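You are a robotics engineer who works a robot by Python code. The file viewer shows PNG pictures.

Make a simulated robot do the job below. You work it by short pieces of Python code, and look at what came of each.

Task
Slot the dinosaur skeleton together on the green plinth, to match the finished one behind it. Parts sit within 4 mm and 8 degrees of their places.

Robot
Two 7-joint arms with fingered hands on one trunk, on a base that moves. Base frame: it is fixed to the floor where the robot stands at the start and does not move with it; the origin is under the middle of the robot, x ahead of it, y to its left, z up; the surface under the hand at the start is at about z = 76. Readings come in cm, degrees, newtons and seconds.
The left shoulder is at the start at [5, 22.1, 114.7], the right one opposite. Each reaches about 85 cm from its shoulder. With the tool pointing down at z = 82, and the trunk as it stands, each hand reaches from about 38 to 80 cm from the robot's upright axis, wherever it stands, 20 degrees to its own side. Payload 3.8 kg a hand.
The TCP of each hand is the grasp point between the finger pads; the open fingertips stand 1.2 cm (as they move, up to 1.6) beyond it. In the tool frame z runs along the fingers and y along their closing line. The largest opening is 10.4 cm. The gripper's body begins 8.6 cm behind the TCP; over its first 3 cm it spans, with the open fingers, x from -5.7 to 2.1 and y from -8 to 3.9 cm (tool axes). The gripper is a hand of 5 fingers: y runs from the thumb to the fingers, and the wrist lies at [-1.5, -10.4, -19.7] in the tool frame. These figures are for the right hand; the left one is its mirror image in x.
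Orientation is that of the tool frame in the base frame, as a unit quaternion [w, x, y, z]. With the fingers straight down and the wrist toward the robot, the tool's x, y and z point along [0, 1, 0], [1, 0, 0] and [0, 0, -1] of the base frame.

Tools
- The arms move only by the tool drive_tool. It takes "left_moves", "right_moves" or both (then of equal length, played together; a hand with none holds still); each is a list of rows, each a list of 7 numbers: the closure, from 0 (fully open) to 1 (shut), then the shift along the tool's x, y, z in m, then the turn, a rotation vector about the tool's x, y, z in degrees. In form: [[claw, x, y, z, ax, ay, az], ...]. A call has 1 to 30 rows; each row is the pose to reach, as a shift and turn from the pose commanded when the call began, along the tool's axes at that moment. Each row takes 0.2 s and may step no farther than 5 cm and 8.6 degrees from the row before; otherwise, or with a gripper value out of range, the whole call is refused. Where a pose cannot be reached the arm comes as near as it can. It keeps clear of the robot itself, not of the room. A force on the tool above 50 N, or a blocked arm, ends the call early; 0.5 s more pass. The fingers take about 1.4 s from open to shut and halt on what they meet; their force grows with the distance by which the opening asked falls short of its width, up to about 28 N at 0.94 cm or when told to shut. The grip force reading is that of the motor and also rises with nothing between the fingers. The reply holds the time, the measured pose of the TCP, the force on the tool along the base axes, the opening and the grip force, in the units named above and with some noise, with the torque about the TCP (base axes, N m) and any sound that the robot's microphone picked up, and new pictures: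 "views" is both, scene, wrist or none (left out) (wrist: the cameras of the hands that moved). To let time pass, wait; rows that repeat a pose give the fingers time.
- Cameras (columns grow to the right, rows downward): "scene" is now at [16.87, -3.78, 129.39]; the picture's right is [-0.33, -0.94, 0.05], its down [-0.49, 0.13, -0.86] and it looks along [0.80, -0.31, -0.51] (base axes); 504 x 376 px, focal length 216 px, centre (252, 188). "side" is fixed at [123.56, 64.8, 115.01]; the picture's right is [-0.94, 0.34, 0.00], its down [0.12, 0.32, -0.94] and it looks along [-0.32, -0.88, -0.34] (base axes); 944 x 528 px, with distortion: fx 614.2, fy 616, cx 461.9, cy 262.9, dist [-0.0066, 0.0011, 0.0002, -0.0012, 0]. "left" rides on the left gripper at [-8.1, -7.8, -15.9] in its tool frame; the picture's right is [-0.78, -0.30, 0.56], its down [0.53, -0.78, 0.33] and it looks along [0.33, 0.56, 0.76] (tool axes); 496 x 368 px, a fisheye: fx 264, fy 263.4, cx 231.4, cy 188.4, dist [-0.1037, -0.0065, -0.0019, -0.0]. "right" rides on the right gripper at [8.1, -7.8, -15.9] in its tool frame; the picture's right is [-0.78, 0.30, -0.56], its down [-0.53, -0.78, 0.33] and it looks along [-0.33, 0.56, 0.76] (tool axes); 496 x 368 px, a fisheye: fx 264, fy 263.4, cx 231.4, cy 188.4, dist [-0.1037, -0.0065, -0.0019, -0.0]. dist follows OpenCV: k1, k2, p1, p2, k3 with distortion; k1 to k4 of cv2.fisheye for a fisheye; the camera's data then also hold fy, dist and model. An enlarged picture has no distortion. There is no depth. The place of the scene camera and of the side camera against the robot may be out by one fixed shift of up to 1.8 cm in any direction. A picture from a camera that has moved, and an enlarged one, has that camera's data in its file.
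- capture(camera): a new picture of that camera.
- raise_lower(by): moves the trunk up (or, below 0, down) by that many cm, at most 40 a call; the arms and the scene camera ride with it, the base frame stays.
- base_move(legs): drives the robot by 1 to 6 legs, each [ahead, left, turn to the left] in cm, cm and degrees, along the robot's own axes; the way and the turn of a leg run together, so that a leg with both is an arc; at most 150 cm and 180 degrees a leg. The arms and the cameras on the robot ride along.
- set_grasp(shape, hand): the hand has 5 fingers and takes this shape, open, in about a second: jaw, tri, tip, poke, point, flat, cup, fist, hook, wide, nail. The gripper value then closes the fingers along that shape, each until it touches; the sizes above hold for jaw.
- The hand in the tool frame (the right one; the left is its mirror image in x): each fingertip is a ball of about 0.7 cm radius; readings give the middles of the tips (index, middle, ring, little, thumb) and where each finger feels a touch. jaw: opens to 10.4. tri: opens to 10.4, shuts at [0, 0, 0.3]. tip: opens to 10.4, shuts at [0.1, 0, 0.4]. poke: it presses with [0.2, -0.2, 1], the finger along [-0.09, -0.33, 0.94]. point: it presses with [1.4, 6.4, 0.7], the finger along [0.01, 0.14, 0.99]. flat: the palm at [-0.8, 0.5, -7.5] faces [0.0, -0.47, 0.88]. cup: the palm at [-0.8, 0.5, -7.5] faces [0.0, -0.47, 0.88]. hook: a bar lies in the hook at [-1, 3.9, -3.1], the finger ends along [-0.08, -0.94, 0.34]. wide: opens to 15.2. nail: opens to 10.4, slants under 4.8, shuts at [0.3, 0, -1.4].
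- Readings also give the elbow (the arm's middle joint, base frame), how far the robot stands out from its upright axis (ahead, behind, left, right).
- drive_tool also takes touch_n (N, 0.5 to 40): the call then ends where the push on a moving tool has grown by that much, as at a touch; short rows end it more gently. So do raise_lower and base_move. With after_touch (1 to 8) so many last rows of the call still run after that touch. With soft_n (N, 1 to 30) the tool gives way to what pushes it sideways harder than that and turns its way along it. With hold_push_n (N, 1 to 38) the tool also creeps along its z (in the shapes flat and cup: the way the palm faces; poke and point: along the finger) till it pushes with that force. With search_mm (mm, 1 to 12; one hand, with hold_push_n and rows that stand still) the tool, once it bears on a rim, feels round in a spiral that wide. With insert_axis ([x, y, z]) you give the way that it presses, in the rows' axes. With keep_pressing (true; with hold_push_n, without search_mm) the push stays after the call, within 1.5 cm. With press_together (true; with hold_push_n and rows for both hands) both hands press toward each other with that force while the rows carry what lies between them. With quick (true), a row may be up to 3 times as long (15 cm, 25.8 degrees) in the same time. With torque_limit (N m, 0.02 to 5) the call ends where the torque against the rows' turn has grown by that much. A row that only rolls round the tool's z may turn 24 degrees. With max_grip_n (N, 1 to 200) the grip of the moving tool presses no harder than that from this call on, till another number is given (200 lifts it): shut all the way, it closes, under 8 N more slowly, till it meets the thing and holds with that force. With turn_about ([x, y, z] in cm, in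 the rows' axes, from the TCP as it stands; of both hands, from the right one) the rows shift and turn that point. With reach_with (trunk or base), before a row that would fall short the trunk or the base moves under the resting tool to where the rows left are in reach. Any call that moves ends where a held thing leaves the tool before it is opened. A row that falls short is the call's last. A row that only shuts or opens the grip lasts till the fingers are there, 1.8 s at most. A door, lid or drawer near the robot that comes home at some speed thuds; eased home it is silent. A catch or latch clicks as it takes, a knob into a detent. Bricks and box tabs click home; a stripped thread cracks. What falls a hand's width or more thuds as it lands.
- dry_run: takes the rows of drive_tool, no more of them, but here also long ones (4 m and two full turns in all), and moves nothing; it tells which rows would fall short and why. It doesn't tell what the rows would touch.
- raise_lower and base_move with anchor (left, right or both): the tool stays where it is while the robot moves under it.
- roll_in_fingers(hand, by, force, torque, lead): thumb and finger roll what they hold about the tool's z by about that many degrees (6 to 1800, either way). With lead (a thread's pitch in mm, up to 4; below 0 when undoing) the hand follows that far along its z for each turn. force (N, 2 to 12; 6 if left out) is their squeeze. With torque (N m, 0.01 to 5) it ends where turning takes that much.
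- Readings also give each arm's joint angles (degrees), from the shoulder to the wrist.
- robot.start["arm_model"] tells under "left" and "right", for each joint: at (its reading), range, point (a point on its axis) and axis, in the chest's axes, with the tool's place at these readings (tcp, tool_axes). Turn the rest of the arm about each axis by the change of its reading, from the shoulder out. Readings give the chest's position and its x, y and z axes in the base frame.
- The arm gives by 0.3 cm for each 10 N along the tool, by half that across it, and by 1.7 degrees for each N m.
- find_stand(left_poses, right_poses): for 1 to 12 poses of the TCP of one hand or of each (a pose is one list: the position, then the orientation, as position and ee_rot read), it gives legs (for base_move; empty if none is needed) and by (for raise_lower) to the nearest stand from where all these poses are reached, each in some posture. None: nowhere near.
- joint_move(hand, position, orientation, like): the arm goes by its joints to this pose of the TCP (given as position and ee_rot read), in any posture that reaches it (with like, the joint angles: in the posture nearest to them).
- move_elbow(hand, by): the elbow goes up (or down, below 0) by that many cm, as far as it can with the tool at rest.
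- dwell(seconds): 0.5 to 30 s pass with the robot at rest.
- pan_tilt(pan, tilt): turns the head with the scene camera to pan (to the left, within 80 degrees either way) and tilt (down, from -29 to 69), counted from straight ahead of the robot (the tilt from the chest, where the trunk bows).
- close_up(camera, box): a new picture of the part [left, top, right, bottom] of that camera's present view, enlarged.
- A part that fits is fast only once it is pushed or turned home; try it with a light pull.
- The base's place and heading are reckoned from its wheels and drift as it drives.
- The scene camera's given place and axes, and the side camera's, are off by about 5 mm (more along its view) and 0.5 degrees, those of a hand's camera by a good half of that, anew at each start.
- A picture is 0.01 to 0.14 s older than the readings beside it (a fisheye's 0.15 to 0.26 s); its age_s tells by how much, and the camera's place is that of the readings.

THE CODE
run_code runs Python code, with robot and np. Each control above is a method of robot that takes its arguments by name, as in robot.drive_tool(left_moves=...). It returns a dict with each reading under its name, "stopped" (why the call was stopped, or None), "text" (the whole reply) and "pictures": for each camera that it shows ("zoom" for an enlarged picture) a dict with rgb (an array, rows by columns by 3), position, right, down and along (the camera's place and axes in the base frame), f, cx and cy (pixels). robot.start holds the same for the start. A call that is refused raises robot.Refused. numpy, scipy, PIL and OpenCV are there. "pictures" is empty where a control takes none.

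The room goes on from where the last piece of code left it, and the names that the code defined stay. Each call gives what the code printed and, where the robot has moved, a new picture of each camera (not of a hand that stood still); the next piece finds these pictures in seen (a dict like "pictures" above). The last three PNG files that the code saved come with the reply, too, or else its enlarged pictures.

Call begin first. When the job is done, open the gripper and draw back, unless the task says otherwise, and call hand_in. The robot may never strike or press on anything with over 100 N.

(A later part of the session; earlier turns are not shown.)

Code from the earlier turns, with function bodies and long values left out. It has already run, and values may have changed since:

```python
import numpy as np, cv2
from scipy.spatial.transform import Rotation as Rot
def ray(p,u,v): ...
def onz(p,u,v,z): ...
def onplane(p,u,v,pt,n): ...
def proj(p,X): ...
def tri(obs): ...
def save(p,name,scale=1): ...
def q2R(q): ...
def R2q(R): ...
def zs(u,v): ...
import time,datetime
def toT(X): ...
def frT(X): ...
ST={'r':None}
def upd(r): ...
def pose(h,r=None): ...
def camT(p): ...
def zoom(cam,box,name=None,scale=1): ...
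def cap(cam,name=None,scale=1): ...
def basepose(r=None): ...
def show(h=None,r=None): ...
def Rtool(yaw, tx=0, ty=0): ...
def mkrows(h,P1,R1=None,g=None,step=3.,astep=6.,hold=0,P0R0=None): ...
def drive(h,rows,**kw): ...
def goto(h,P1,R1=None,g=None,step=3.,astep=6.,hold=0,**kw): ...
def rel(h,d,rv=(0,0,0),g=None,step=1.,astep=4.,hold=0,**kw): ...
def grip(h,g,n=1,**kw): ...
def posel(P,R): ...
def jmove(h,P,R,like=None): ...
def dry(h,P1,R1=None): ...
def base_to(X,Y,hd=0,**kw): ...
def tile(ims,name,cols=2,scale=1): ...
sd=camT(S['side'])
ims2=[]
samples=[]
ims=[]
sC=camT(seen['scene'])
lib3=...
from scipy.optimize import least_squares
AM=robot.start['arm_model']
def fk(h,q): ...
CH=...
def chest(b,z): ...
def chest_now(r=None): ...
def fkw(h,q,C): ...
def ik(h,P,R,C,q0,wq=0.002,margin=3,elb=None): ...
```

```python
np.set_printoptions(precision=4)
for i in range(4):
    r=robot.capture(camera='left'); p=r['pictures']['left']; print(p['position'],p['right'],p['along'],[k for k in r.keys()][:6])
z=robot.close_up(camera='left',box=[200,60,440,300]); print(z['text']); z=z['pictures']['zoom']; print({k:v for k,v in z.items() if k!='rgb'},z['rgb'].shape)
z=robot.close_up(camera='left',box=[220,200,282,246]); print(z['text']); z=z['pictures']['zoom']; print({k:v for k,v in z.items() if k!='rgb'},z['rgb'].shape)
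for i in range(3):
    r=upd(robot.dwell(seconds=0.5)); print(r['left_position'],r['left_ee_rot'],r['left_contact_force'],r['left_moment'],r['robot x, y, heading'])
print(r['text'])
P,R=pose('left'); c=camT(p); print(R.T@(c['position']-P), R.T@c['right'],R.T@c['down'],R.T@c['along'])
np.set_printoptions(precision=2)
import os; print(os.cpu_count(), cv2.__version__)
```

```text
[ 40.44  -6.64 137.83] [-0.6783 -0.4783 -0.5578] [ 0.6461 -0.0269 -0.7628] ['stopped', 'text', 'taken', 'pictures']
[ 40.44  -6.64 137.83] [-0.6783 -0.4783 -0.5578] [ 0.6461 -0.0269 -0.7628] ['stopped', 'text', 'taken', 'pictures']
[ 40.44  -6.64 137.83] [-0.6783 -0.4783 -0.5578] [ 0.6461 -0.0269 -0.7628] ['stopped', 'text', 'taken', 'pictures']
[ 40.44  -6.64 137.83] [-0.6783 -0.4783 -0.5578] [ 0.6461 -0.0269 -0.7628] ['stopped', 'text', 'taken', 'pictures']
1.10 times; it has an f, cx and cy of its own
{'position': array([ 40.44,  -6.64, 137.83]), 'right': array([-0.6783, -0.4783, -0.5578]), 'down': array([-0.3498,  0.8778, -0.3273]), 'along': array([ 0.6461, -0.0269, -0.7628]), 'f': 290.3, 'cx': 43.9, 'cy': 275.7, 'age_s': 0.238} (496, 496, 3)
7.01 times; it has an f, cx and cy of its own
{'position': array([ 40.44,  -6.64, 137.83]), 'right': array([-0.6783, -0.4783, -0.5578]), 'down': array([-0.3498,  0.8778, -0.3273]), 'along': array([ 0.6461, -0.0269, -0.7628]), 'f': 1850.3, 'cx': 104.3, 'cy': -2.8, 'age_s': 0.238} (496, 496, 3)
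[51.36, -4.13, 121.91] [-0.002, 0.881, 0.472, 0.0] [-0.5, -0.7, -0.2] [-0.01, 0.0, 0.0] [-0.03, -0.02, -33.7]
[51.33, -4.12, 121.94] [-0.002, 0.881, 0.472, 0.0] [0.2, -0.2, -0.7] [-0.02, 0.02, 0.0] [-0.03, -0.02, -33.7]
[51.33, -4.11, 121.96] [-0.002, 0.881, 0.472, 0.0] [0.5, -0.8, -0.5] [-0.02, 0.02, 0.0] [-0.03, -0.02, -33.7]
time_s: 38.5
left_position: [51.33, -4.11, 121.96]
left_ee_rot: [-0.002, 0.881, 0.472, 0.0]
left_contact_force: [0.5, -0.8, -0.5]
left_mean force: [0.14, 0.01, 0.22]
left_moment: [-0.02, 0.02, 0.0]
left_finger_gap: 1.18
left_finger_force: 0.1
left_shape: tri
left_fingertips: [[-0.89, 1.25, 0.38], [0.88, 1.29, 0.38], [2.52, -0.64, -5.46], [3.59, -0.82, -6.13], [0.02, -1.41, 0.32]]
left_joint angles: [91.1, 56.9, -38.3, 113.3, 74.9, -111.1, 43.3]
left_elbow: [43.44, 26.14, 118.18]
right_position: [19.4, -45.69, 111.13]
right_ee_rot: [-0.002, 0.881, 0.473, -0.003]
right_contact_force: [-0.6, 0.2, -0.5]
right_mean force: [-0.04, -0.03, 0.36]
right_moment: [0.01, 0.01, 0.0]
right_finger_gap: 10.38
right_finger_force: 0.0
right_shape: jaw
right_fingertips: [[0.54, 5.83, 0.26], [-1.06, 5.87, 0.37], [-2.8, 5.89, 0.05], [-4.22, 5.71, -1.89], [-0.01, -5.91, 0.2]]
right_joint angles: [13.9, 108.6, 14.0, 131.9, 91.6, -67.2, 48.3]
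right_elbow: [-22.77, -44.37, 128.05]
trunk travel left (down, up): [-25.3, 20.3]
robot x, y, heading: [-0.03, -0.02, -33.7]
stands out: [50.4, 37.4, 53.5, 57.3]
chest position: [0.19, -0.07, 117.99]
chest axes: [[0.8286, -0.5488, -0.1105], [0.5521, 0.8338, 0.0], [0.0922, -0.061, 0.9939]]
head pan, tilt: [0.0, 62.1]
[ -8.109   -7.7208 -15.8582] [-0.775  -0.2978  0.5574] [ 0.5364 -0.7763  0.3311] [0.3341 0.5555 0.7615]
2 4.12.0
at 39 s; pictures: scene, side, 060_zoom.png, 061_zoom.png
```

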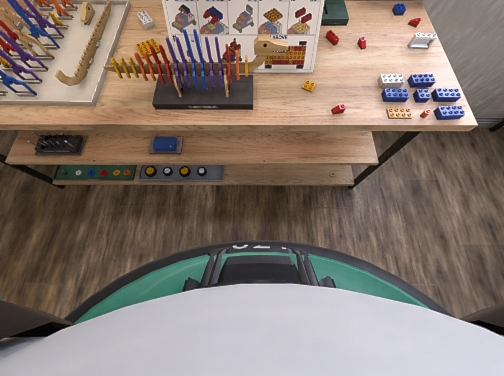

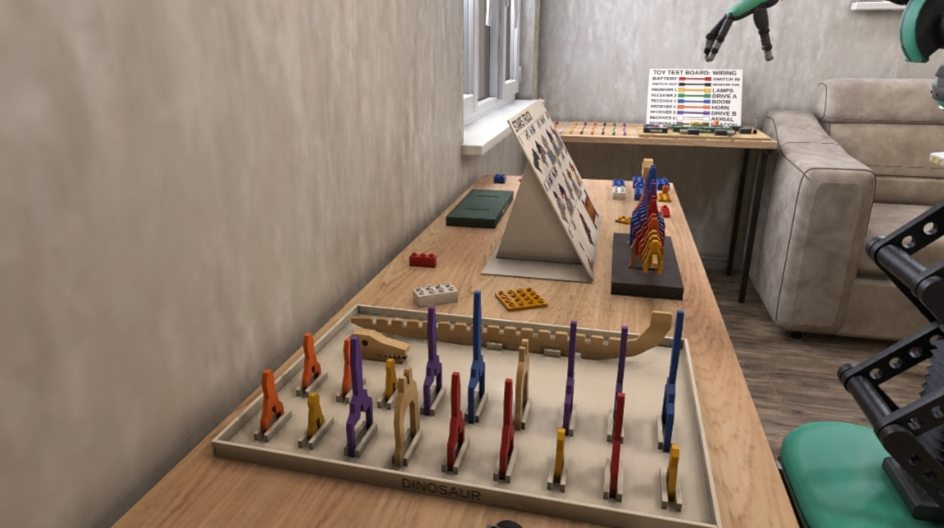

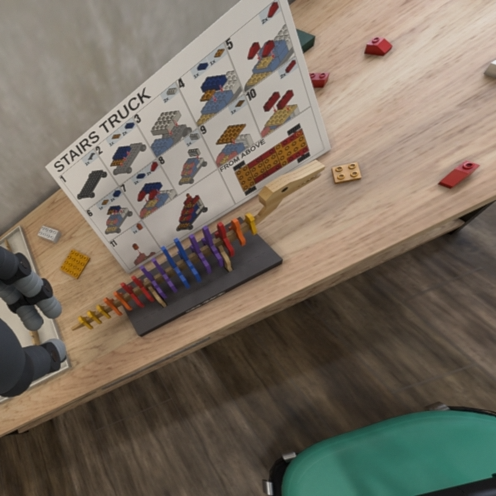

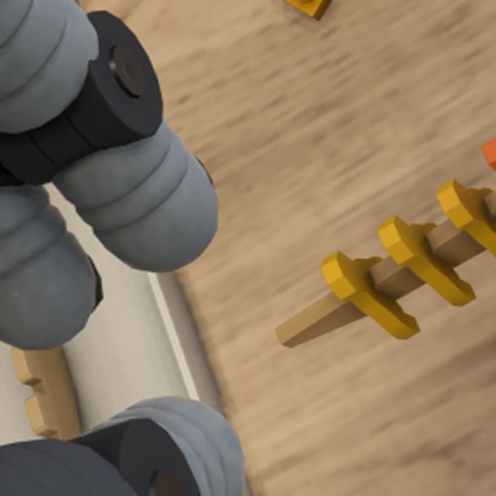

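```python
lib4=r'''
CAMN={'left':(np.array([-8.1,-7.8,-15.9]),np.array([[-0.775,-0.2978,0.5574],[0.5364,-0.7763,0.3311],[0.3341,0.5555,0.7615]]).T)}
CAMN['right']=(CAMN['left'][0]*[-1,1,1],np.array([[-0.775,0.2978,-0.5574],[-0.5364,-0.7763,0.3311],[-0.3341,0.5555,0.7615]]).T)
def lookpose(h,target,R,D,xy=(0.25,-0.1)):
    x=xy[0] if h=='left' else -xy[0]
    d=CAMN[h][1]@np.array([x,xy[1],1.]); d/=np.linalg.norm(d)
    return np.array(target)-D*(R@d)-R@CAMN[h][0]
def qnow(h): return np.array(ST['r'][h+'_joint angles'],float)
'''
open('lib4.py','w').write(lib4); exec(lib4)
r=base_to(15,0); show()
plans={}
for h,sg in [('left',1),('right',-1)]:
    q=qnow(h); L=[]
    for yaw,tx,ty in [(0,0,0),(-25,0,0),(-50,0,0),(-50,-20,0),(-25,-25,0),(0,-25,0),(0,-15,20),(-25,-5,25),(-25,-10,-20),(10,-10,-15),(-35,10,-5)]:
        R=Rtool(sg*yaw,tx,sg*ty); 
        for D in range(38,60,2):
            P=lookpose(h,[76,2,89],R,D)
            if P[2]>=109: break
        q2,e=ik(h,P,R,chest_now(),q)
        print(h,yaw,tx,ty,D,P,R[:,2],round(e,2),q2.round(0))
        if e<0.1: L.append((P,R)); q=q2
    plans[h]=L
```

```text
left P [ 60.32  25.04 121.99] y [ 1. -0. -0.] z [-0.  0. -1.] F [-0.11  0.17 -0.4 ] gap 1.18 gf 0.0 q [91.1, 56.9, -38.3, 113.3, 74.9, -111.1, 43.3] elb [ 36.95  45.38 118.19]
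right P [ 56.61 -27.33 111.18] y [ 1.    0.   -0.01] z [-0.01 -0.   -1.  ] F [ 0.11  0.19 -0.2 ] gap 10.38 gf 0.0 q [14.0, 108.6, 14.0, 131.8, 91.7, -67.3, 48.2] elb [ 20.86 -49.46 127.77]
base [14.92  0.15 -0.2 ] chest [ 15.44   0.14 118.12] trunk [-25.2, 20.4] t 40.8 stopped None
left 0 0 0 44 [ 60.06   6.42 109.97] [ 0.  0. -1.] 0.0 [  85.   34.  -57.  122.   56. -110.   70.]
left -25 0 0 44 [ 63.42  12.74 109.97] [ 0.  0. -1.] 0.0 [ 77.  48. -47. 117.  69. -91.  33.]
left -50 0 0 44 [ 69.14  17.05 109.97] [ 0.  0. -1.] 0.0 [ 76.  45. -41.  96.  82. -87.  -8.]
left -50 -20 0 54 [ 59.41  27.34 109.28] [ 0.22 -0.26 -0.94] 0.0 [ 27.  40.  20. 120.  85. -95. -22.]
left -25 -25 0 58 [ 45.56  19.78 108.71] [ 0.38 -0.18 -0.91] 10.46 [-35.  71.  68. 141. 101. -61.   8.]
left 0 -25 0 58 [ 40.9    5.24 108.71] [ 0.42  0.   -0.91] 7.83 [ 136.    8.  -86.  141.   85. -112.  131.]
left 0 -15 20 52 [ 49.38  -3.94 110.11] [ 0.24  0.34 -0.91] 0.0 [ 129.    4.  -92.  121.   77. -112.  106.]
left -25 -5 25 46 [ 56.46   4.8  109.75] [ 0.25  0.35 -0.9 ] 0.0 [127.  34. -97. 131.  68. -89.  65.]
left -25 -10 -20 52 [ 59.52  24.01 109.83] [ 0.   -0.38 -0.93] 0.0 [ 122.   90. -102.  121.  111.  -53.    9.]
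left 10 -10 -15 50 [ 51.46   8.34 109.4 ] [ 0.21 -0.23 -0.95] 3.76 [ 146.   48. -111.  141.   78.  -74.  108.]
left -35 10 -5 42 [ 70.28  13.64 110.11] [-0.19  0.03 -0.98] 0.0 [ 122.   43. -104.   87.  109.  -68.   10.]
right 0 0 0 44 [ 60.06  -2.42 109.97] [ 0.  0. -1.] 0.5 [-62. 144.  90. 119.  75. -87.  83.]
right -25 0 0 44 [ 63.42  -8.74 109.97] [ 0.  0. -1.] 0.0 [-23. 142.  43. 116. 106. -41.  41.]
right -50 0 0 44 [ 69.14 -13.05 109.97] [ 0.  0. -1.] 0.0 [-43. 133.  57.  97. 123. -50. -12.]
right -50 -20 0 54 [ 59.41 -23.34 109.28] [ 0.22  0.26 -0.94] 0.0 [-41.  87.  60. 124. 116. -48. -24.]
right -25 -25 0 58 [ 45.56 -15.78 108.71] [ 0.38  0.18 -0.91] 11.6 [ 26.  71.  10. 141.  87. -74.  25.]
right 0 -25 0 58 [ 40.9   -1.24 108.71] [ 0.42  0.   -0.91] 11.07 [-35. 144.  90. 141.  89. -89. 104.]
right 0 -15 20 52 [ 49.38   7.94 110.11] [ 0.24 -0.34 -0.91] 14.06 [-52. 144.  90. 141.  71. -94.  95.]
right -25 -5 25 46 [ 56.46  -0.8  109.75] [ 0.25 -0.35 -0.9 ] 3.33 [-61. 144.  90. 132.  64. -90.  63.]
right -25 -10 -20 52 [ 59.52 -20.01 109.83] [ 0.    0.38 -0.93] 0.0 [-40.  94.  60. 124. 107. -49.  17.]
right 10 -10 -15 50 [ 51.46  -4.34 109.4 ] [ 0.21  0.23 -0.95] 2.26 [-24. 144.  62. 141.  80. -66. 119.]
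right -35 10 -5 42 [ 70.28  -9.64 110.11] [-0.19 -0.03 -0.98] 0.0 [-51. 143.  66.  87. 116. -62.  11.]
at 41 s; pictures: scene, right, left, side
```

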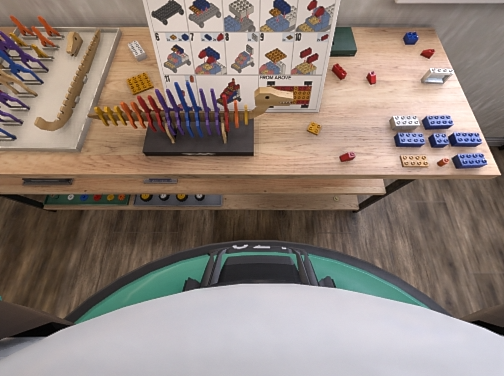

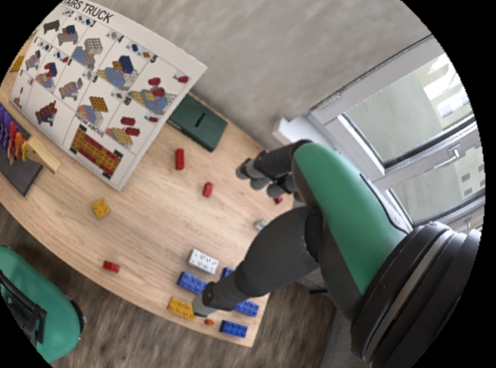

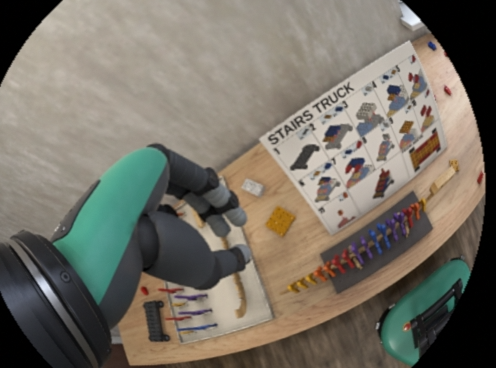

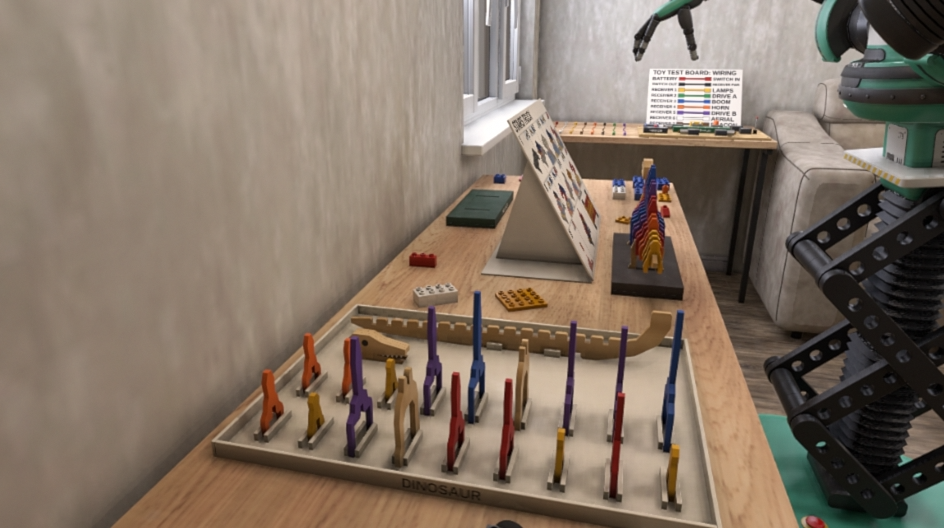

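```python
r=base_to(2,0)
r=goto('right',[45,-35,118],Rtool(10))
CAL={'left':[],'right':[]}
def calrun(h,sg,lst):
    for yaw,tx,ty in lst:
        R=Rtool(sg*yaw,tx,sg*ty)
        for D in range(38,60,2):
            P=lookpose(h,[76,2,89],R,D)
            if P[2]>=110: break
        q2,e=ik(h,P,R,chest_now(),qnow(h))
        if e>0.3: print('skip',yaw,tx,ty); continue
        r=goto(h,P,R,hold=1)
        r=upd(robot.dwell(seconds=0.7))
        box=[200,20,420,240] if h=='left' else [43,20,263,240]
        z=zoom(h,box); z2=zoom(h,[box[0]+55,70,box[2]-55,180])
        CAL[h].append((z,z2,pose(h)))
        print(yaw,tx,ty,pose(h)[0]-P,qnow(h))
t0=time.time()
calrun('left',1,[(-25,0,0),(-50,0,0),(-50,-20,0),(-25,-25,0),(0,-25,0),(0,-15,20),(-25,-5,25),(0,0,0),(10,-10,-15),(-25,-10,-20),(-35,5,-5)])
print(time.time()-t0)
tile([c[0] for c in CAL['left']],'a.png',4,0.7)
```

```text
-25 0 0 [-0.03  0.12  0.09] [ 86.9  35.8 -53.1  87.2  66.9 -85.5  17.9]
-50 0 0 [-0.07 -0.1  -0.18] [ 92.3  26.5 -49.3  52.6  80.1 -85.4 -29. ]
-50 -20 0 [ 0.06  0.11 -0.01] [ 58.   61.7 -25.4  91.7 102.4 -69.8 -32.5]
skip -25 -25 0
skip 0 -25 0
0 -15 20 [ 0.12 -0.21 -0.08] [ 103.7    7.9  -82.9  104.    44.8 -114.9   76.7]
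-25 -5 25 [-0.14  0.26  0.11] [111.1  31.2 -84.7 109.2  58.5 -89.1  44.2]
0 0 0 [ 0.14 -0.22 -0.05] [105.9  31.  -77.2  94.   66.1 -89.4  59.9]
10 -10 -15 [-0.1   0.06 -0.02] [ 99.9  51.4 -72.7 129.1  57.6 -87.3  88.6]
-25 -10 -20 [ 0.04 -0.2   0.05] [ 91.4  67.8 -65.3  93.2 107.  -62.2   3.7]
-35 5 -5 [ 0.02  0.12 -0.05] [103.7  29.1 -74.1  55.3  92.8 -78.   -6.8]
40.8326735496521
at 67 s; pictures: scene, right, left, side, a.png
```

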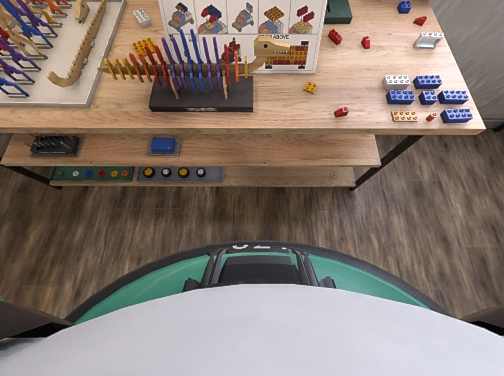

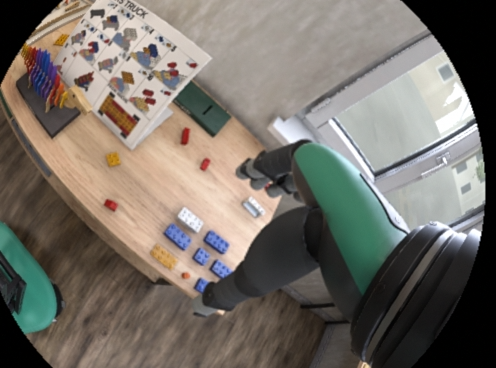

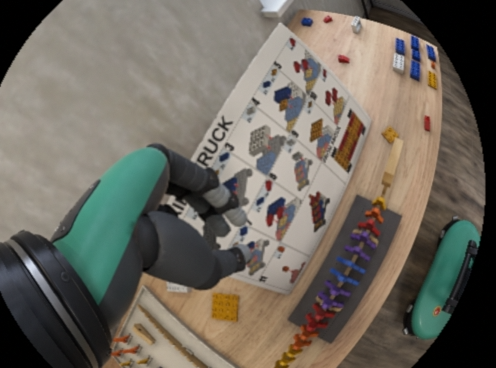

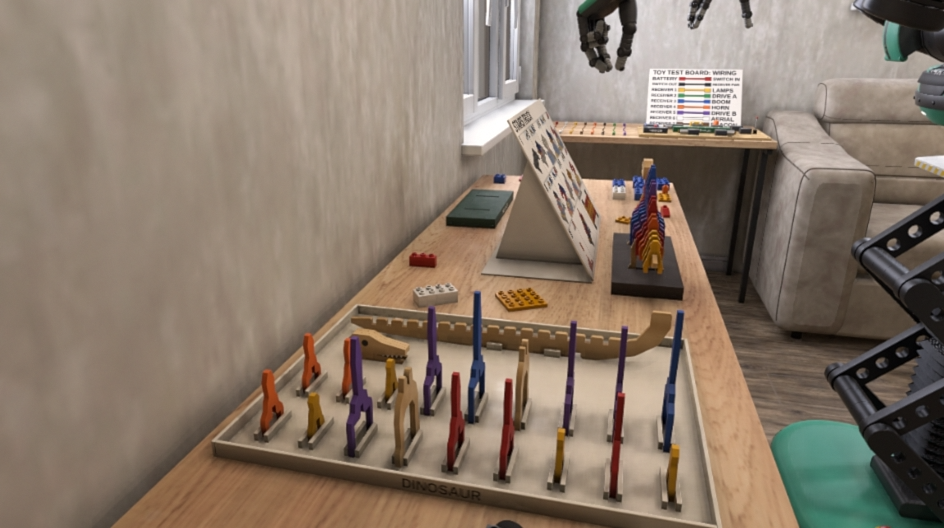

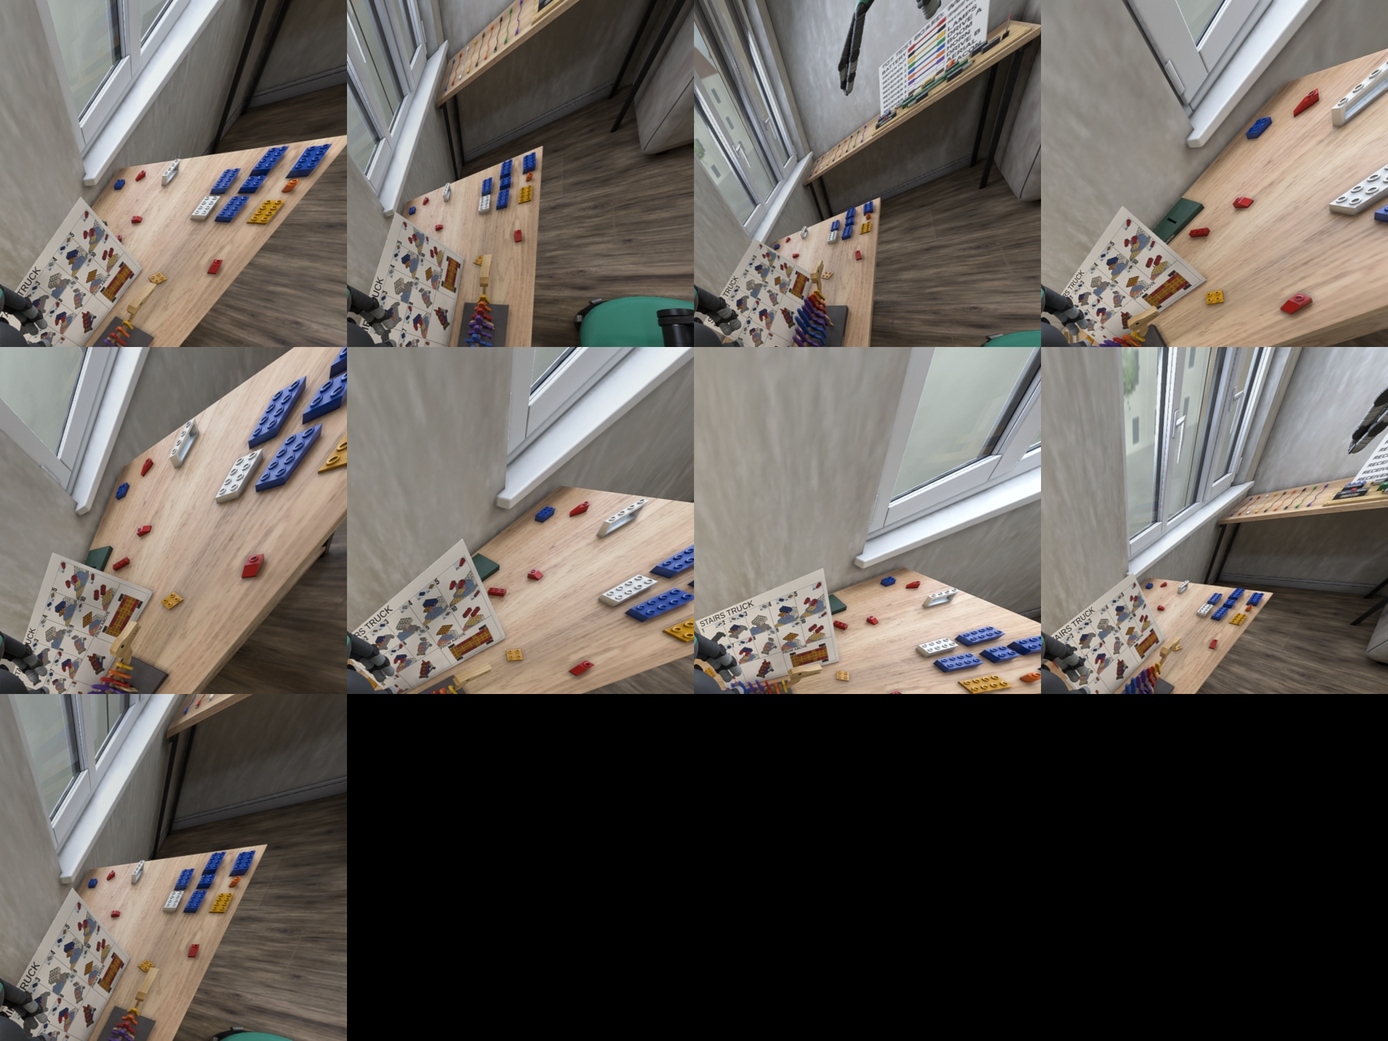

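```python
r=goto('left',[48,30,120],Rtool(-15))
def calrun(h,sg,lst):
    for yaw,tx,ty in lst:
        R=Rtool(sg*yaw,tx,sg*ty)
        for D in range(38,60,2):
            P=lookpose(h,[76,2,89],R,D)
            if P[2]>=110: break
        q2,e=ik(h,P,R,chest_now(),qnow(h))
        if e>0.3: print('skip',yaw,tx,ty); continue
        r=goto(h,P,R,hold=1)
        r=upd(robot.dwell(seconds=0.7))
        box=[230,90,370,230] if h=='left' else [93,90,233,230]
        z=zoom(h,box); z2=zoom(h,[box[0]+30,115,box[2]-30,195])
        CAL[h].append((z,z2,pose(h)))
        print(yaw,tx,ty,pose(h)[0]-P,qnow(h))
calrun('right',-1,[(-25,0,0),(-50,0,0),(-50,-20,0),(-25,-18,0),(0,-15,20),(-25,-5,25),(0,0,0),(10,-10,-15),(-25,-10,-20),(-35,5,-5)])
r=goto('right',[45,-35,118],Rtool(10))
tile([c[0] for c in CAL['right']],'a.png',5,0.5)
import pickle; pickle.dump(CAL,open('cal.pkl','wb'))
```

```text
-25 0 0 [-0.17 -0.05  0.14] [-45.6 146.7  60.8  86.7 106.3 -51.9  24.9]
skip -50 0 0
-50 -20 0 [ 0.12  0.11 -0.03] [-51.1 109.4  64.2  96.8 132.3 -44.  -38.4]
-25 -18 0 [ 0.16 -0.15  0.01] [-31.7 113.8  51.6 130.5  71.5 -42.5  50.9]
skip 0 -15 20
skip -25 -5 25
skip 0 0 0
10 -10 -15 [-0.17  0.14 -0.02] [-36.1 140.8  62.4 126.4  71.1 -63.7 107.1]
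-25 -10 -20 [-0.13 -0.07  0.07] [-49.9 115.   64.6  96.8 121.6 -46.    2.9]
skip -35 5 -5
at 85 s; pictures: scene, left, side, a.png
```

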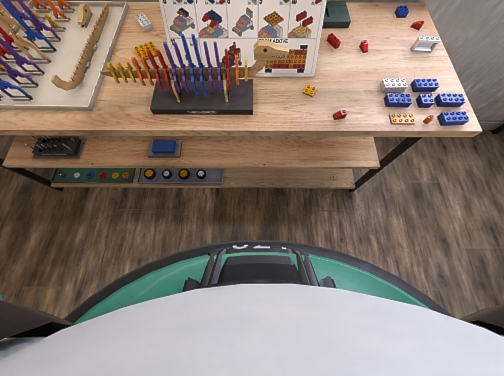

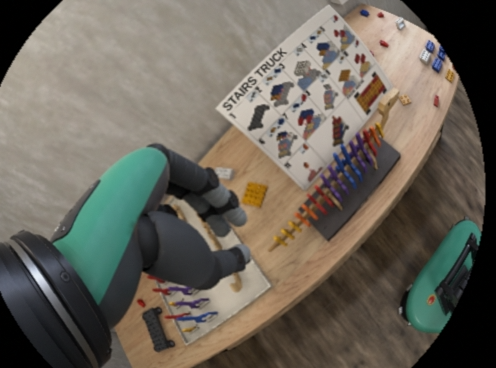

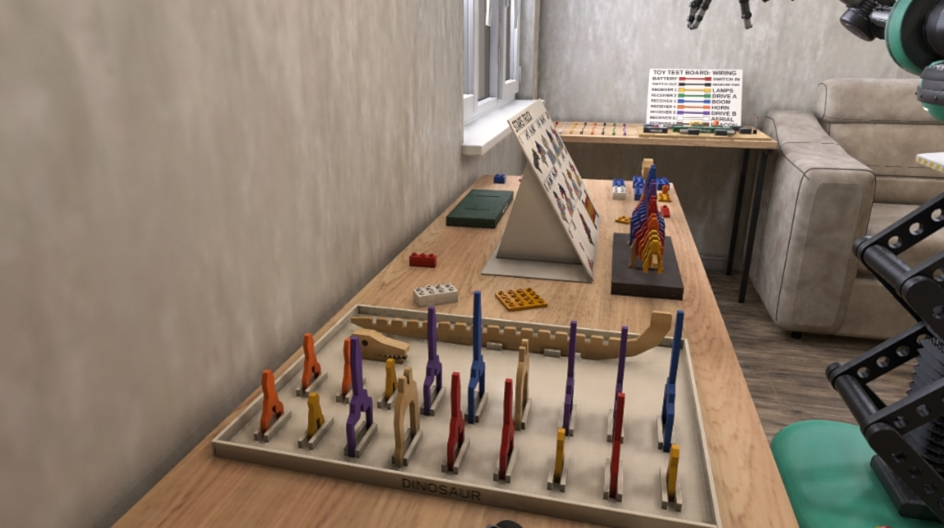

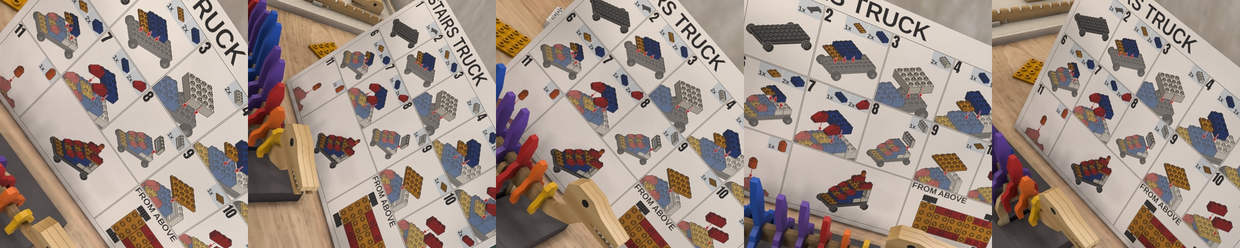

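```python
lib5=r'''
def rectify(p,O,ex,ey,w,h,s):
    # plane image: pixel (i,j) <-> O+ex*i/s+ey*j/s
    K=np.array([[p['f'],0,p['cx']],[0,p['f'],p['cy']],[0,0,1.]])
    Rc=np.stack([p['right'],p['down'],p['along']])
    H=K@Rc@np.stack([np.array(ex)/s,np.array(ey)/s,np.array(O)-p['position']],1)
    H2=np.array([[1,0,-PXO],[0,1,-PXO],[0,0,1]])@H
    im=cv2.warpPerspective(p['rgb'],H2,(int(w*s),int(h*s)),flags=cv2.INTER_CUBIC|cv2.WARP_INVERSE_MAP)
    m=cv2.warpPerspective(np.ones(p['rgb'].shape[:2],np.uint8),H2,(int(w*s),int(h*s)),flags=cv2.INTER_NEAREST|cv2.WARP_INVERSE_MAP)
    return im,m,H
PXO=0.5
'''
open('lib5.py','w').write(lib5); exec(lib5)
sO=np.array([84.0,23.5,103.7]); sex=np.array([0,-1.,0]); sey=np.array([70.7-84,0,76.1-103.7]); sey/=np.linalg.norm(sey)
planes=[(sO,sex,sey,43,31,14),(np.array([106,30,76.]),np.array([0,-1.,0]),np.array([-1.,0,0]),94,55,10)]
sift=cv2.SIFT_create(contrastThreshold=0.015)
def tracks(pics):
    obs=[]
    for pl in planes:
        F=[]
        for k,p in pics:
            im,m,H=rectify(p,*pl); g=cv2.cvtColor(im,cv2.COLOR_RGB2GRAY)
            kp,de=sift.detectAndCompute(g,cv2.erode(m,np.ones((15,15),np.uint8)))
            F.append((k,p,np.array([q.pt for q in kp]),de,H))
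        for i in range(len(F)):
            for j in range(i+1,len(F)):
                if F[i][0]==F[j][0] or F[i][3] is None or F[j][3] is None or len(F[j][3])<3: continue
                ms=cv2.BFMatcher().knnMatch(F[i][3],F[j][3],k=2)
                for m1,m2 in ms:
                    if m1.distance<0.6*m2.distance and np.linalg.norm(F[i][2][m1.queryIdx]-F[j][2][m1.trainIdx])<2*pl[5]:
                        e=[]
                        for FF,ix in [(F[i],m1.queryIdx),(F[j],m1.trainIdx)]:
                            x=FF[4]@np.r_[FF[2][ix],1]; x=x[:2]/x[2]; p=FF[1]
                            e+= [FF[0],(x[0]-p['cx'])/p['f'],(x[1]-p['cy'])/p['f']]
                        obs.append(e+[planes.index(pl) if False else (0 if pl is planes[0] else 1)])
    return np.array(obs)
OBS={}
for h in CAL:
    OBS[h]=tracks([(k,c[i]) for k,c in enumerate(CAL[h]) for i in (0,1)]); print(h,OBS[h].shape,(OBS[h][:,6]==0).sum())
def fitcal(h,perframe=True):
    o=OBS[h]; n=len(CAL[h])
    Ps=np.array([c[0]['position'] for c in CAL[h]]); Rs=np.array([np.stack([c[0]['right'],c[0]['down'],c[0]['along']],1) for c in CAL[h]])
    i=o[:,0].astype(int); j=o[:,3].astype(int); a=np.c_[o[:,1:3],np.ones(len(o))]; b=np.c_[o[:,4:6],np.ones(len(o))]; pl=o[:,6].astype(int)
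    n0=np.cross(sex,sey)
    def f(x):
        dR=Rot.from_rotvec(np.radians(x[3:6])).as_matrix()
        P=Ps+Rs@x[:3]; R=Rs@dR
        N=np.array([n0+x[6]*sex+x[7]*sey,[x[9],x[10],1]]); C=np.array([np.array([77,2,90])+(x[8]-(np.array([77,2,90])-sO)@n0)*n0,[70,-10,76+x[11]]])
        da=np.einsum('nij,nj->ni',R[i],a); db=np.einsum('nij,nj->ni',R[j],b)
        Xa=P[i]+da*(((C[pl]-P[i])*N[pl]).sum(1)/(da*N[pl]).sum(1))[:,None]
        Xb=P[j]+db*(((C[pl]-P[j])*N[pl]).sum(1)/(db*N[pl]).sum(1))[:,None]
        return (Xa-Xb).ravel()
    s=least_squares(f,np.zeros(12),loss='cauchy',f_scale=0.1); s=least_squares(f,s.x,loss='cauchy',f_scale=0.03)
    e=np.linalg.norm(s.fun.reshape(-1,3),axis=1); cov=np.linalg.inv(s.jac.T@s.jac)*0.03**2
    print(h,'x',s.x.round(3),'med',np.median(e),np.median(np.linalg.norm(f(np.zeros(12)).reshape(-1,3),axis=1)),'sd',np.sqrt(np.diag(cov))[:6].round(3))
    print([round(float(np.median(e[(i==k)|(j==k)])),3) for k in range(n)])
    return s.x
np.set_printoptions(precision=3)
XC={h:fitcal(h) for h in CAL}
```

```text
left (34778, 7) 30410
right (12810, 7) 12711
left x [-0.221  0.356 -1.512  0.022  0.117 -1.202 -0.006  0.082 -1.224 -0.003  0.004  0.253] med 0.1426777851153475 0.5199333146430439 sd [0.005 0.005 0.018 0.005 0.003 0.014]
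[0.117, 0.183, 0.258, 0.122, 0.109, 0.172, 0.104, 0.125, 0.123]
right x [ 0.02   0.946 -3.701 -0.273  0.432  3.208  0.031  0.091 -1.532 -0.004  0.002  4.736] med 0.1914495332987032 0.5884682784496837 sd [0.012 0.01  0.047 0.01  0.006 0.032]
[0.128, 0.17, 0.176, 0.121, 0.437]
at 85 s; pictures: none, as the robot has not moved
```

```python
def fitfree(h,sub=6000,wp=1.0):
    o=OBS[h]; n=len(CAL[h]); o=o[np.random.default_rng(0).permutation(len(o))[:sub]]
    Ps=np.array([c[0]['position'] for c in CAL[h]]); Rs=np.array([np.stack([c[0]['right'],c[0]['down'],c[0]['along']],1) for c in CAL[h]])
    i=o[:,0].astype(int); j=o[:,3].astype(int); a=np.c_[o[:,1:3],np.ones(len(o))]; b=np.c_[o[:,4:6],np.ones(len(o))]; pl=o[:,6].astype(int)
    n0=np.cross(sex,sey)
    def f(x):
        dR=Rot.from_rotvec(np.radians(x[3:6])).as_matrix(); y=x[12:].reshape(n,6)
        P=Ps+Rs@x[:3]+y[:,:3]; R=Rot.from_rotvec(np.radians(y[:,3:])).as_matrix()@Rs@dR
        N=np.array([n0+x[6]*sex+x[7]*sey,[x[9],x[10],1]]); C=np.array([np.array([77,2,90])+(x[8]-(np.array([77,2,90])-sO)@n0)*n0,[70,-10,76+x[11]]])
        da=np.einsum('nij,nj->ni',R[i],a); db=np.einsum('nij,nj->ni',R[j],b)
        ta=(((C[pl]-P[i])*N[pl]).sum(1)/(da*N[pl]).sum(1))[:,None]
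        Xa=P[i]+da*ta
        d=np.einsum('nji,nj->ni',R[j],Xa-P[j])
        return np.r_[((d[:,:2]/d[:,2:]-b[:,:2])*40).ravel(),wp*0.1*y.ravel(),wp*0.03*x[:6]]
    s=least_squares(f,np.zeros(12+6*n),loss='soft_l1',f_scale=0.05,max_nfev=30)
    e=np.linalg.norm(s.fun[:2*len(o)].reshape(-1,2),axis=1)
    print(h,'x',s.x[:12].round(3),'med',np.median(e)); print(s.x[12:].reshape(n,6).round(2))
    return s.x
for h in CAL: fitfree(h)
for h in CAL:
    for c in CAL[h]:
        P,R=c[2]; p=c[0]; print(h,R.T@(p['position']-P),np.degrees(Rot.from_matrix((R@CAMN[h][1]).T@np.stack([p['right'],p['down'],p['along']],1)).as_rotvec()), np.linalg.norm(c[1]['position']-p['position']))
```

```text
left x [ 0.096 -0.161  0.043 -0.125  0.167 -0.006  0.005  0.075 -1.041 -0.016 -0.011  0.319] med 0.024045441932413047
[[ 0.07  0.   -0.07 -0.05 -0.03 -0.02]
 [ 0.01  0.04 -0.03  0.08 -0.09  0.08]
 [-0.09 -0.08 -0.01 -0.03 -0.04 -0.03]
 [-0.12  0.06 -0.   -0.03 -0.05 -0.04]
 [ 0.12  0.01 -0.03 -0.03  0.1  -0.07]
 [ 0.02 -0.1   0.02 -0.08  0.1  -0.01]
 [-0.02  0.01 -0.03  0.03  0.   -0.  ]
 [ 0.04  0.04  0.07  0.04  0.    0.09]
 [-0.01  0.01  0.09  0.04  0.01  0.  ]]
right x [-0.115  0.231 -0.036 -0.065 -0.197  0.118  0.006  0.075 -1.144 -0.07  -0.096  1.807] med 0.008944351223323793
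[[-0.09  0.03 -0.    0.02 -0.   -0.  ]
 [ 0.   -0.12 -0.04 -0.02 -0.03 -0.03]
 [ 0.08  0.04  0.09 -0.03  0.06 -0.03]
 [-0.04 -0.03 -0.11  0.01  0.   -0.06]
 [ 0.05  0.07  0.07  0.05 -0.03  0.09]]
left [ -8.185  -7.824 -15.9  ] [-0.007 -0.029 -0.008] 0.0
left [ -8.106  -7.762 -16.104] [ 0.082 -0.028 -0.013] 0.0
left [ -7.999  -7.84  -15.916] [ 0.023 -0.015 -0.138] 0.0
left [ -8.307  -7.688 -16.029] [-0.084 -0.064  0.007] 0.0
left [ -8.306  -7.761 -15.982] [-0.056 -0.102 -0.008] 0.0
left [ -8.06   -7.829 -15.881] [ 0.025 -0.205 -0.069] 0.0
left [ -8.241  -7.751 -15.973] [-0.098  0.001 -0.085] 0.0
left [ -8.066  -7.894 -15.837] [-0.025  0.103 -0.071] 0.0
left [ -8.208  -7.843 -15.836] [-0.026 -0.088 -0.283] 0.0
right [  8.069  -7.782 -15.895] [ 0.096 -0.025  0.013] 0.0
right [  8.256  -7.906 -15.826] [ 0.01  -0.012  0.142] 0.0
right [  8.225  -8.084 -15.8  ] [ 0.144 -0.099  0.185] 0.0
right [  8.204  -7.723 -15.971] [-0.074 -0.014  0.021] 0.0
right [  8.004  -7.924 -15.841] [0.032 0.064 0.243] 0.0
at 85 s; pictures: none, as the robot has not moved
```

```python
def truecams(h,x):
    n=len(CAL[h]); Ps=np.array([c[0]['position'] for c in CAL[h]]); Rs=np.array([np.stack([c[0]['right'],c[0]['down'],c[0]['along']],1) for c in CAL[h]])
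    dR=Rot.from_rotvec(np.radians(x[3:6])).as_matrix(); y=x[12:].reshape(n,6)
    return Ps+Rs@x[:3]+y[:,:3], Rot.from_rotvec(np.radians(y[:,3:])).as_matrix()@Rs@dR, Ps,Rs
import io,contextlib
XF={}
for h in CAL:
    with contextlib.redirect_stdout(io.StringIO()): XF[h]=fitfree(h,wp=0.3)
    Pt,Rt,Ps,Rs=truecams(h,XF[h])
    Pk=np.array([c[2][0]+c[2][1]@CAMN[h][0] for c in CAL[h]]); Rk=np.array([c[2][1]@CAMN[h][1] for c in CAL[h]])
    for nm,(A,B) in [('cam',(Ps,Rs)),('tool',(Pk,Rk))]:
        def g(x):
            G=Rot.from_rotvec(np.radians(x[9:12])).as_matrix(); c0=np.array([77,2,90.])
            P=A+B@x[:3]; R=B@Rot.from_rotvec(np.radians(x[3:6])).as_matrix()
            P2=(Pt-c0)@G.T*(1+x[12])+c0+x[6:9]; R2=G@Rt
            return np.r_[(P-P2).ravel(),np.degrees(Rot.from_matrix(R@R2.transpose(0,2,1)).as_rotvec()).ravel(),x[:6]*0.2]
        s=least_squares(g,np.zeros(13)); n=len(A)
        print(h,nm,s.x[:6].round(2),s.x[12].round(4),'pos rms',s.fun[:3*n].std().round(3),'rot rms',s.fun[3*n:6*n].std().round(3))
# time behaviour at rest
for i in range(8):
    r=upd(robot.dwell(seconds=1.0)); p=cap('left'); P,R=pose('left'); print(P,p['position'],p['along'],R.T@(p['position']-P))
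```

```text
left cam [ 0.11 -0.17  0.09 -0.13  0.16 -0.01] -0.0005 pos rms 0.058 rot rms 0.054
left tool [ 0.09 -0.2  -0.11 -0.11  0.05 -0.04] -0.0007 pos rms 0.058 rot rms 0.061
right cam [-0.14  0.25 -0.03 -0.11 -0.21  0.14] -0.0011 pos rms 0.065 rot rms 0.04
right tool [-0.17  0.09 -0.25  0.02 -0.08  0.09] -0.0028 pos rms 0.031 rot rms 0.055
[ 47.873  29.934 120.24 ] [ 38.176  24.164 136.01 ] [ 0.623  0.179 -0.761] [ -8.068  -7.866 -15.782]
[ 47.882  29.94  120.23 ] [ 38.185  24.169 136.   ] [ 0.623  0.179 -0.761] [ -8.068  -7.866 -15.782]
[ 47.882  29.94  120.23 ] [ 38.185  24.169 136.   ] [ 0.623  0.179 -0.761] [ -8.068  -7.866 -15.782]
[ 47.882  29.94  120.23 ] [ 38.185  24.169 136.   ] [ 0.623  0.179 -0.761] [ -8.068  -7.866 -15.782]
[ 47.882  29.94  120.23 ] [ 38.185  24.169 136.   ] [ 0.623  0.179 -0.761] [ -8.068  -7.866 -15.782]
[ 47.882  29.94  120.23 ] [ 38.185  24.169 136.01 ] [ 0.623  0.179 -0.761] [ -8.068  -7.866 -15.792]
[ 47.882  29.94  120.23 ] [ 38.185  24.169 136.   ] [ 0.623  0.179 -0.761] [ -8.068  -7.866 -15.782]
[ 47.882  29.94  120.23 ] [ 38.185  24.169 136.01 ] [ 0.623  0.179 -0.761] [ -8.068  -7.866 -15.792]
at 93 s; pictures: scene, side
```

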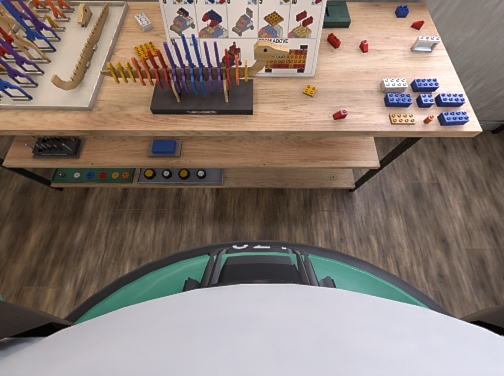

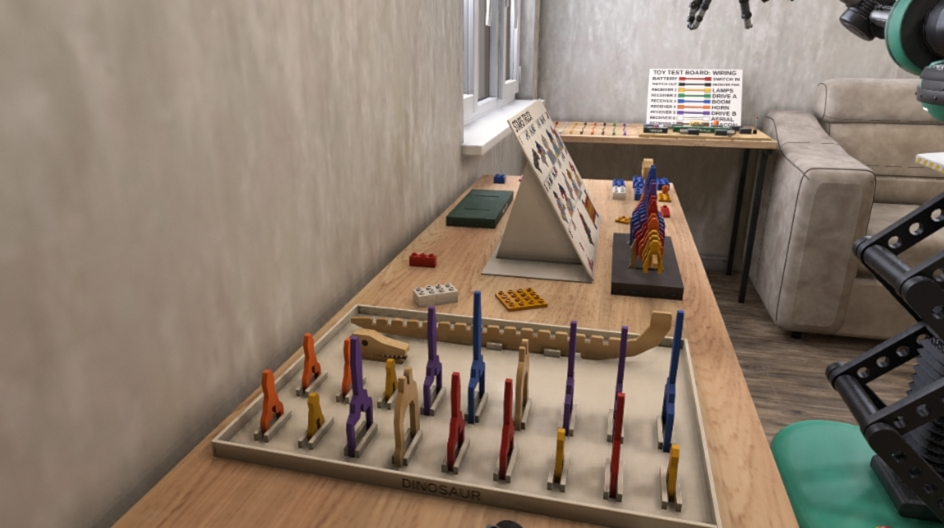

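```python
lib6=r'''
CCOR={'left':np.array([0.10,-0.18,0.0,-0.12,0.12,-0.02]),'right':np.array([-0.14,0.2,-0.1,-0.06,-0.17,0.12])}
def cR(p): return np.stack([p['right'],p['down'],p['along']],1)
def setcam(p,P,R):
    q=dict(p); q['position']=np.array(P,float); q['right'],q['down'],q['along']=R[:,0],R[:,1],R[:,2]; return q
def corr(p,cam):
    R=Rot.from_matrix(cR(p)).as_matrix()
    if cam in CCOR:
        x=CCOR[cam]; p=setcam(p,p['position']+R@x[:3],R@Rot.from_rotvec(np.radians(x[3:])).as_matrix())
    else: p=setcam(p,p['position'],R)
    p['cam']=cam; return p
def zoom(cam,box,name=None,scale=1):
    r=robot.close_up(camera=cam,box=[float(b) for b in box]); p=corr(camT(r['pictures']['zoom']),cam)
    if name: save(p,name,scale)
    return p
def cap(cam,name=None,scale=1):
    r=robot.capture(camera=cam); p=corr(camT(r['pictures'][cam]),cam)
    if name: save(p,name,scale)
    return p
def zoomat(cam,X,size,name=None,scale=1,full=None):
    # enlarged picture, about 'size' cm wide, round the point X
    p=full or cap(cam); u,v=proj(p,X)[0]; H,W=p['rgb'].shape[:2]
    D=np.linalg.norm(np.array(X)-p['position']); hw=size/2/D*p['f']
    hh=hw if cam in('left','right') else hw*H/W
    return zoom(cam,[max(0,u-hw),max(0,v-hh),min(W,u+hw),min(H,v+hh)],name,scale)
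def gridim(im,x0,y0,s,dx=1,dy=-1,step=1,lab=2):
    im=im.copy(); H,W=im.shape[:2]; ov=im.copy()
    for ax,(o,d,N) in enumerate([(x0,dx,W),(y0,dy,H)]):
        lo,hi=sorted([o,o+d*N/s])
        for t in np.arange(np.ceil(lo/step)*step,hi,step):
            k=int(round((t-o)*d*s))
            cv2.line(ov,(k,0) if ax==0 else (0,k),(k,H) if ax==0 else (W,k),(0,255,255),1)
    im=cv2.addWeighted(im,0.75,ov,0.25,0)
    for ax,(o,d,N) in enumerate([(x0,dx,W),(y0,dy,H)]):
        lo,hi=sorted([o,o+d*N/s])
        for t in np.arange(np.ceil(lo/lab)*lab,hi,lab):
            k=int(round((t-o)*d*s))
            cv2.putText(im,'%g'%t,(k+2,12) if ax==0 else (2,k-2),cv2.FONT_HERSHEY_SIMPLEX,0.45,(255,255,0),1,cv2.LINE_AA)
    return im
'''
open('lib6.py','w').write(lib6); exec(lib6); np.set_printoptions(precision=2)
r=upd(robot.pan_tilt(pan=0,tilt=40))
r=base_to(18,58); show()
r=goto('left',[66,90,112],Rtool(-70)); show('left')
a=zoomat('scene',[75,64,80],62,'a.png',2)
b=zoomat('left',[78,66,80],50,'b.png',2)
```

```text
left P [ 63.55  87.09 120.13] y [ 0.96 -0.27 -0.  ] z [ 0.  0. -1.] F [-0.94  0.33  0.  ] gap 1.18 gf 0.1 q [107.3, 74.6, -62.3, 109.6, 92.5, -90.3, 21.2] elb [ 32.27 106.6  120.47]
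right P [ 60.31  22.01 117.89] y [ 0.99  0.17 -0.  ] z [-0.  0. -1.] F [-0.   -0.72  0.  ] gap 10.38 gf 0.0 q [-22.7, 93.3, 64.3, 115.0, 95.9, -85.3, 19.9] elb [ 25.38   6.25 120.63]
base [17.88 57.24 -0.1 ] chest [ 18.34  57.34 117.76] trunk [-24.9, 20.7] t 97.6 stopped None
left P [ 66.12  90.   111.87] y [ 0.34 -0.94  0.  ] z [ 0. -0. -1.] F [0.94 0.03 0.8 ] gap 1.18 gf 0.0 q [92.6, 70.6, -61.3, 87.8, 116.7, -90.6, -47.0] elb [ 34.45 106.2  117.76]
base [17.88 57.23 -0.1 ] chest [ 18.26  57.26 117.73] trunk [-24.9, 20.7] t 100.2 stopped None
at 100 s; pictures: scene, right, left, side, a.png, b.png
```

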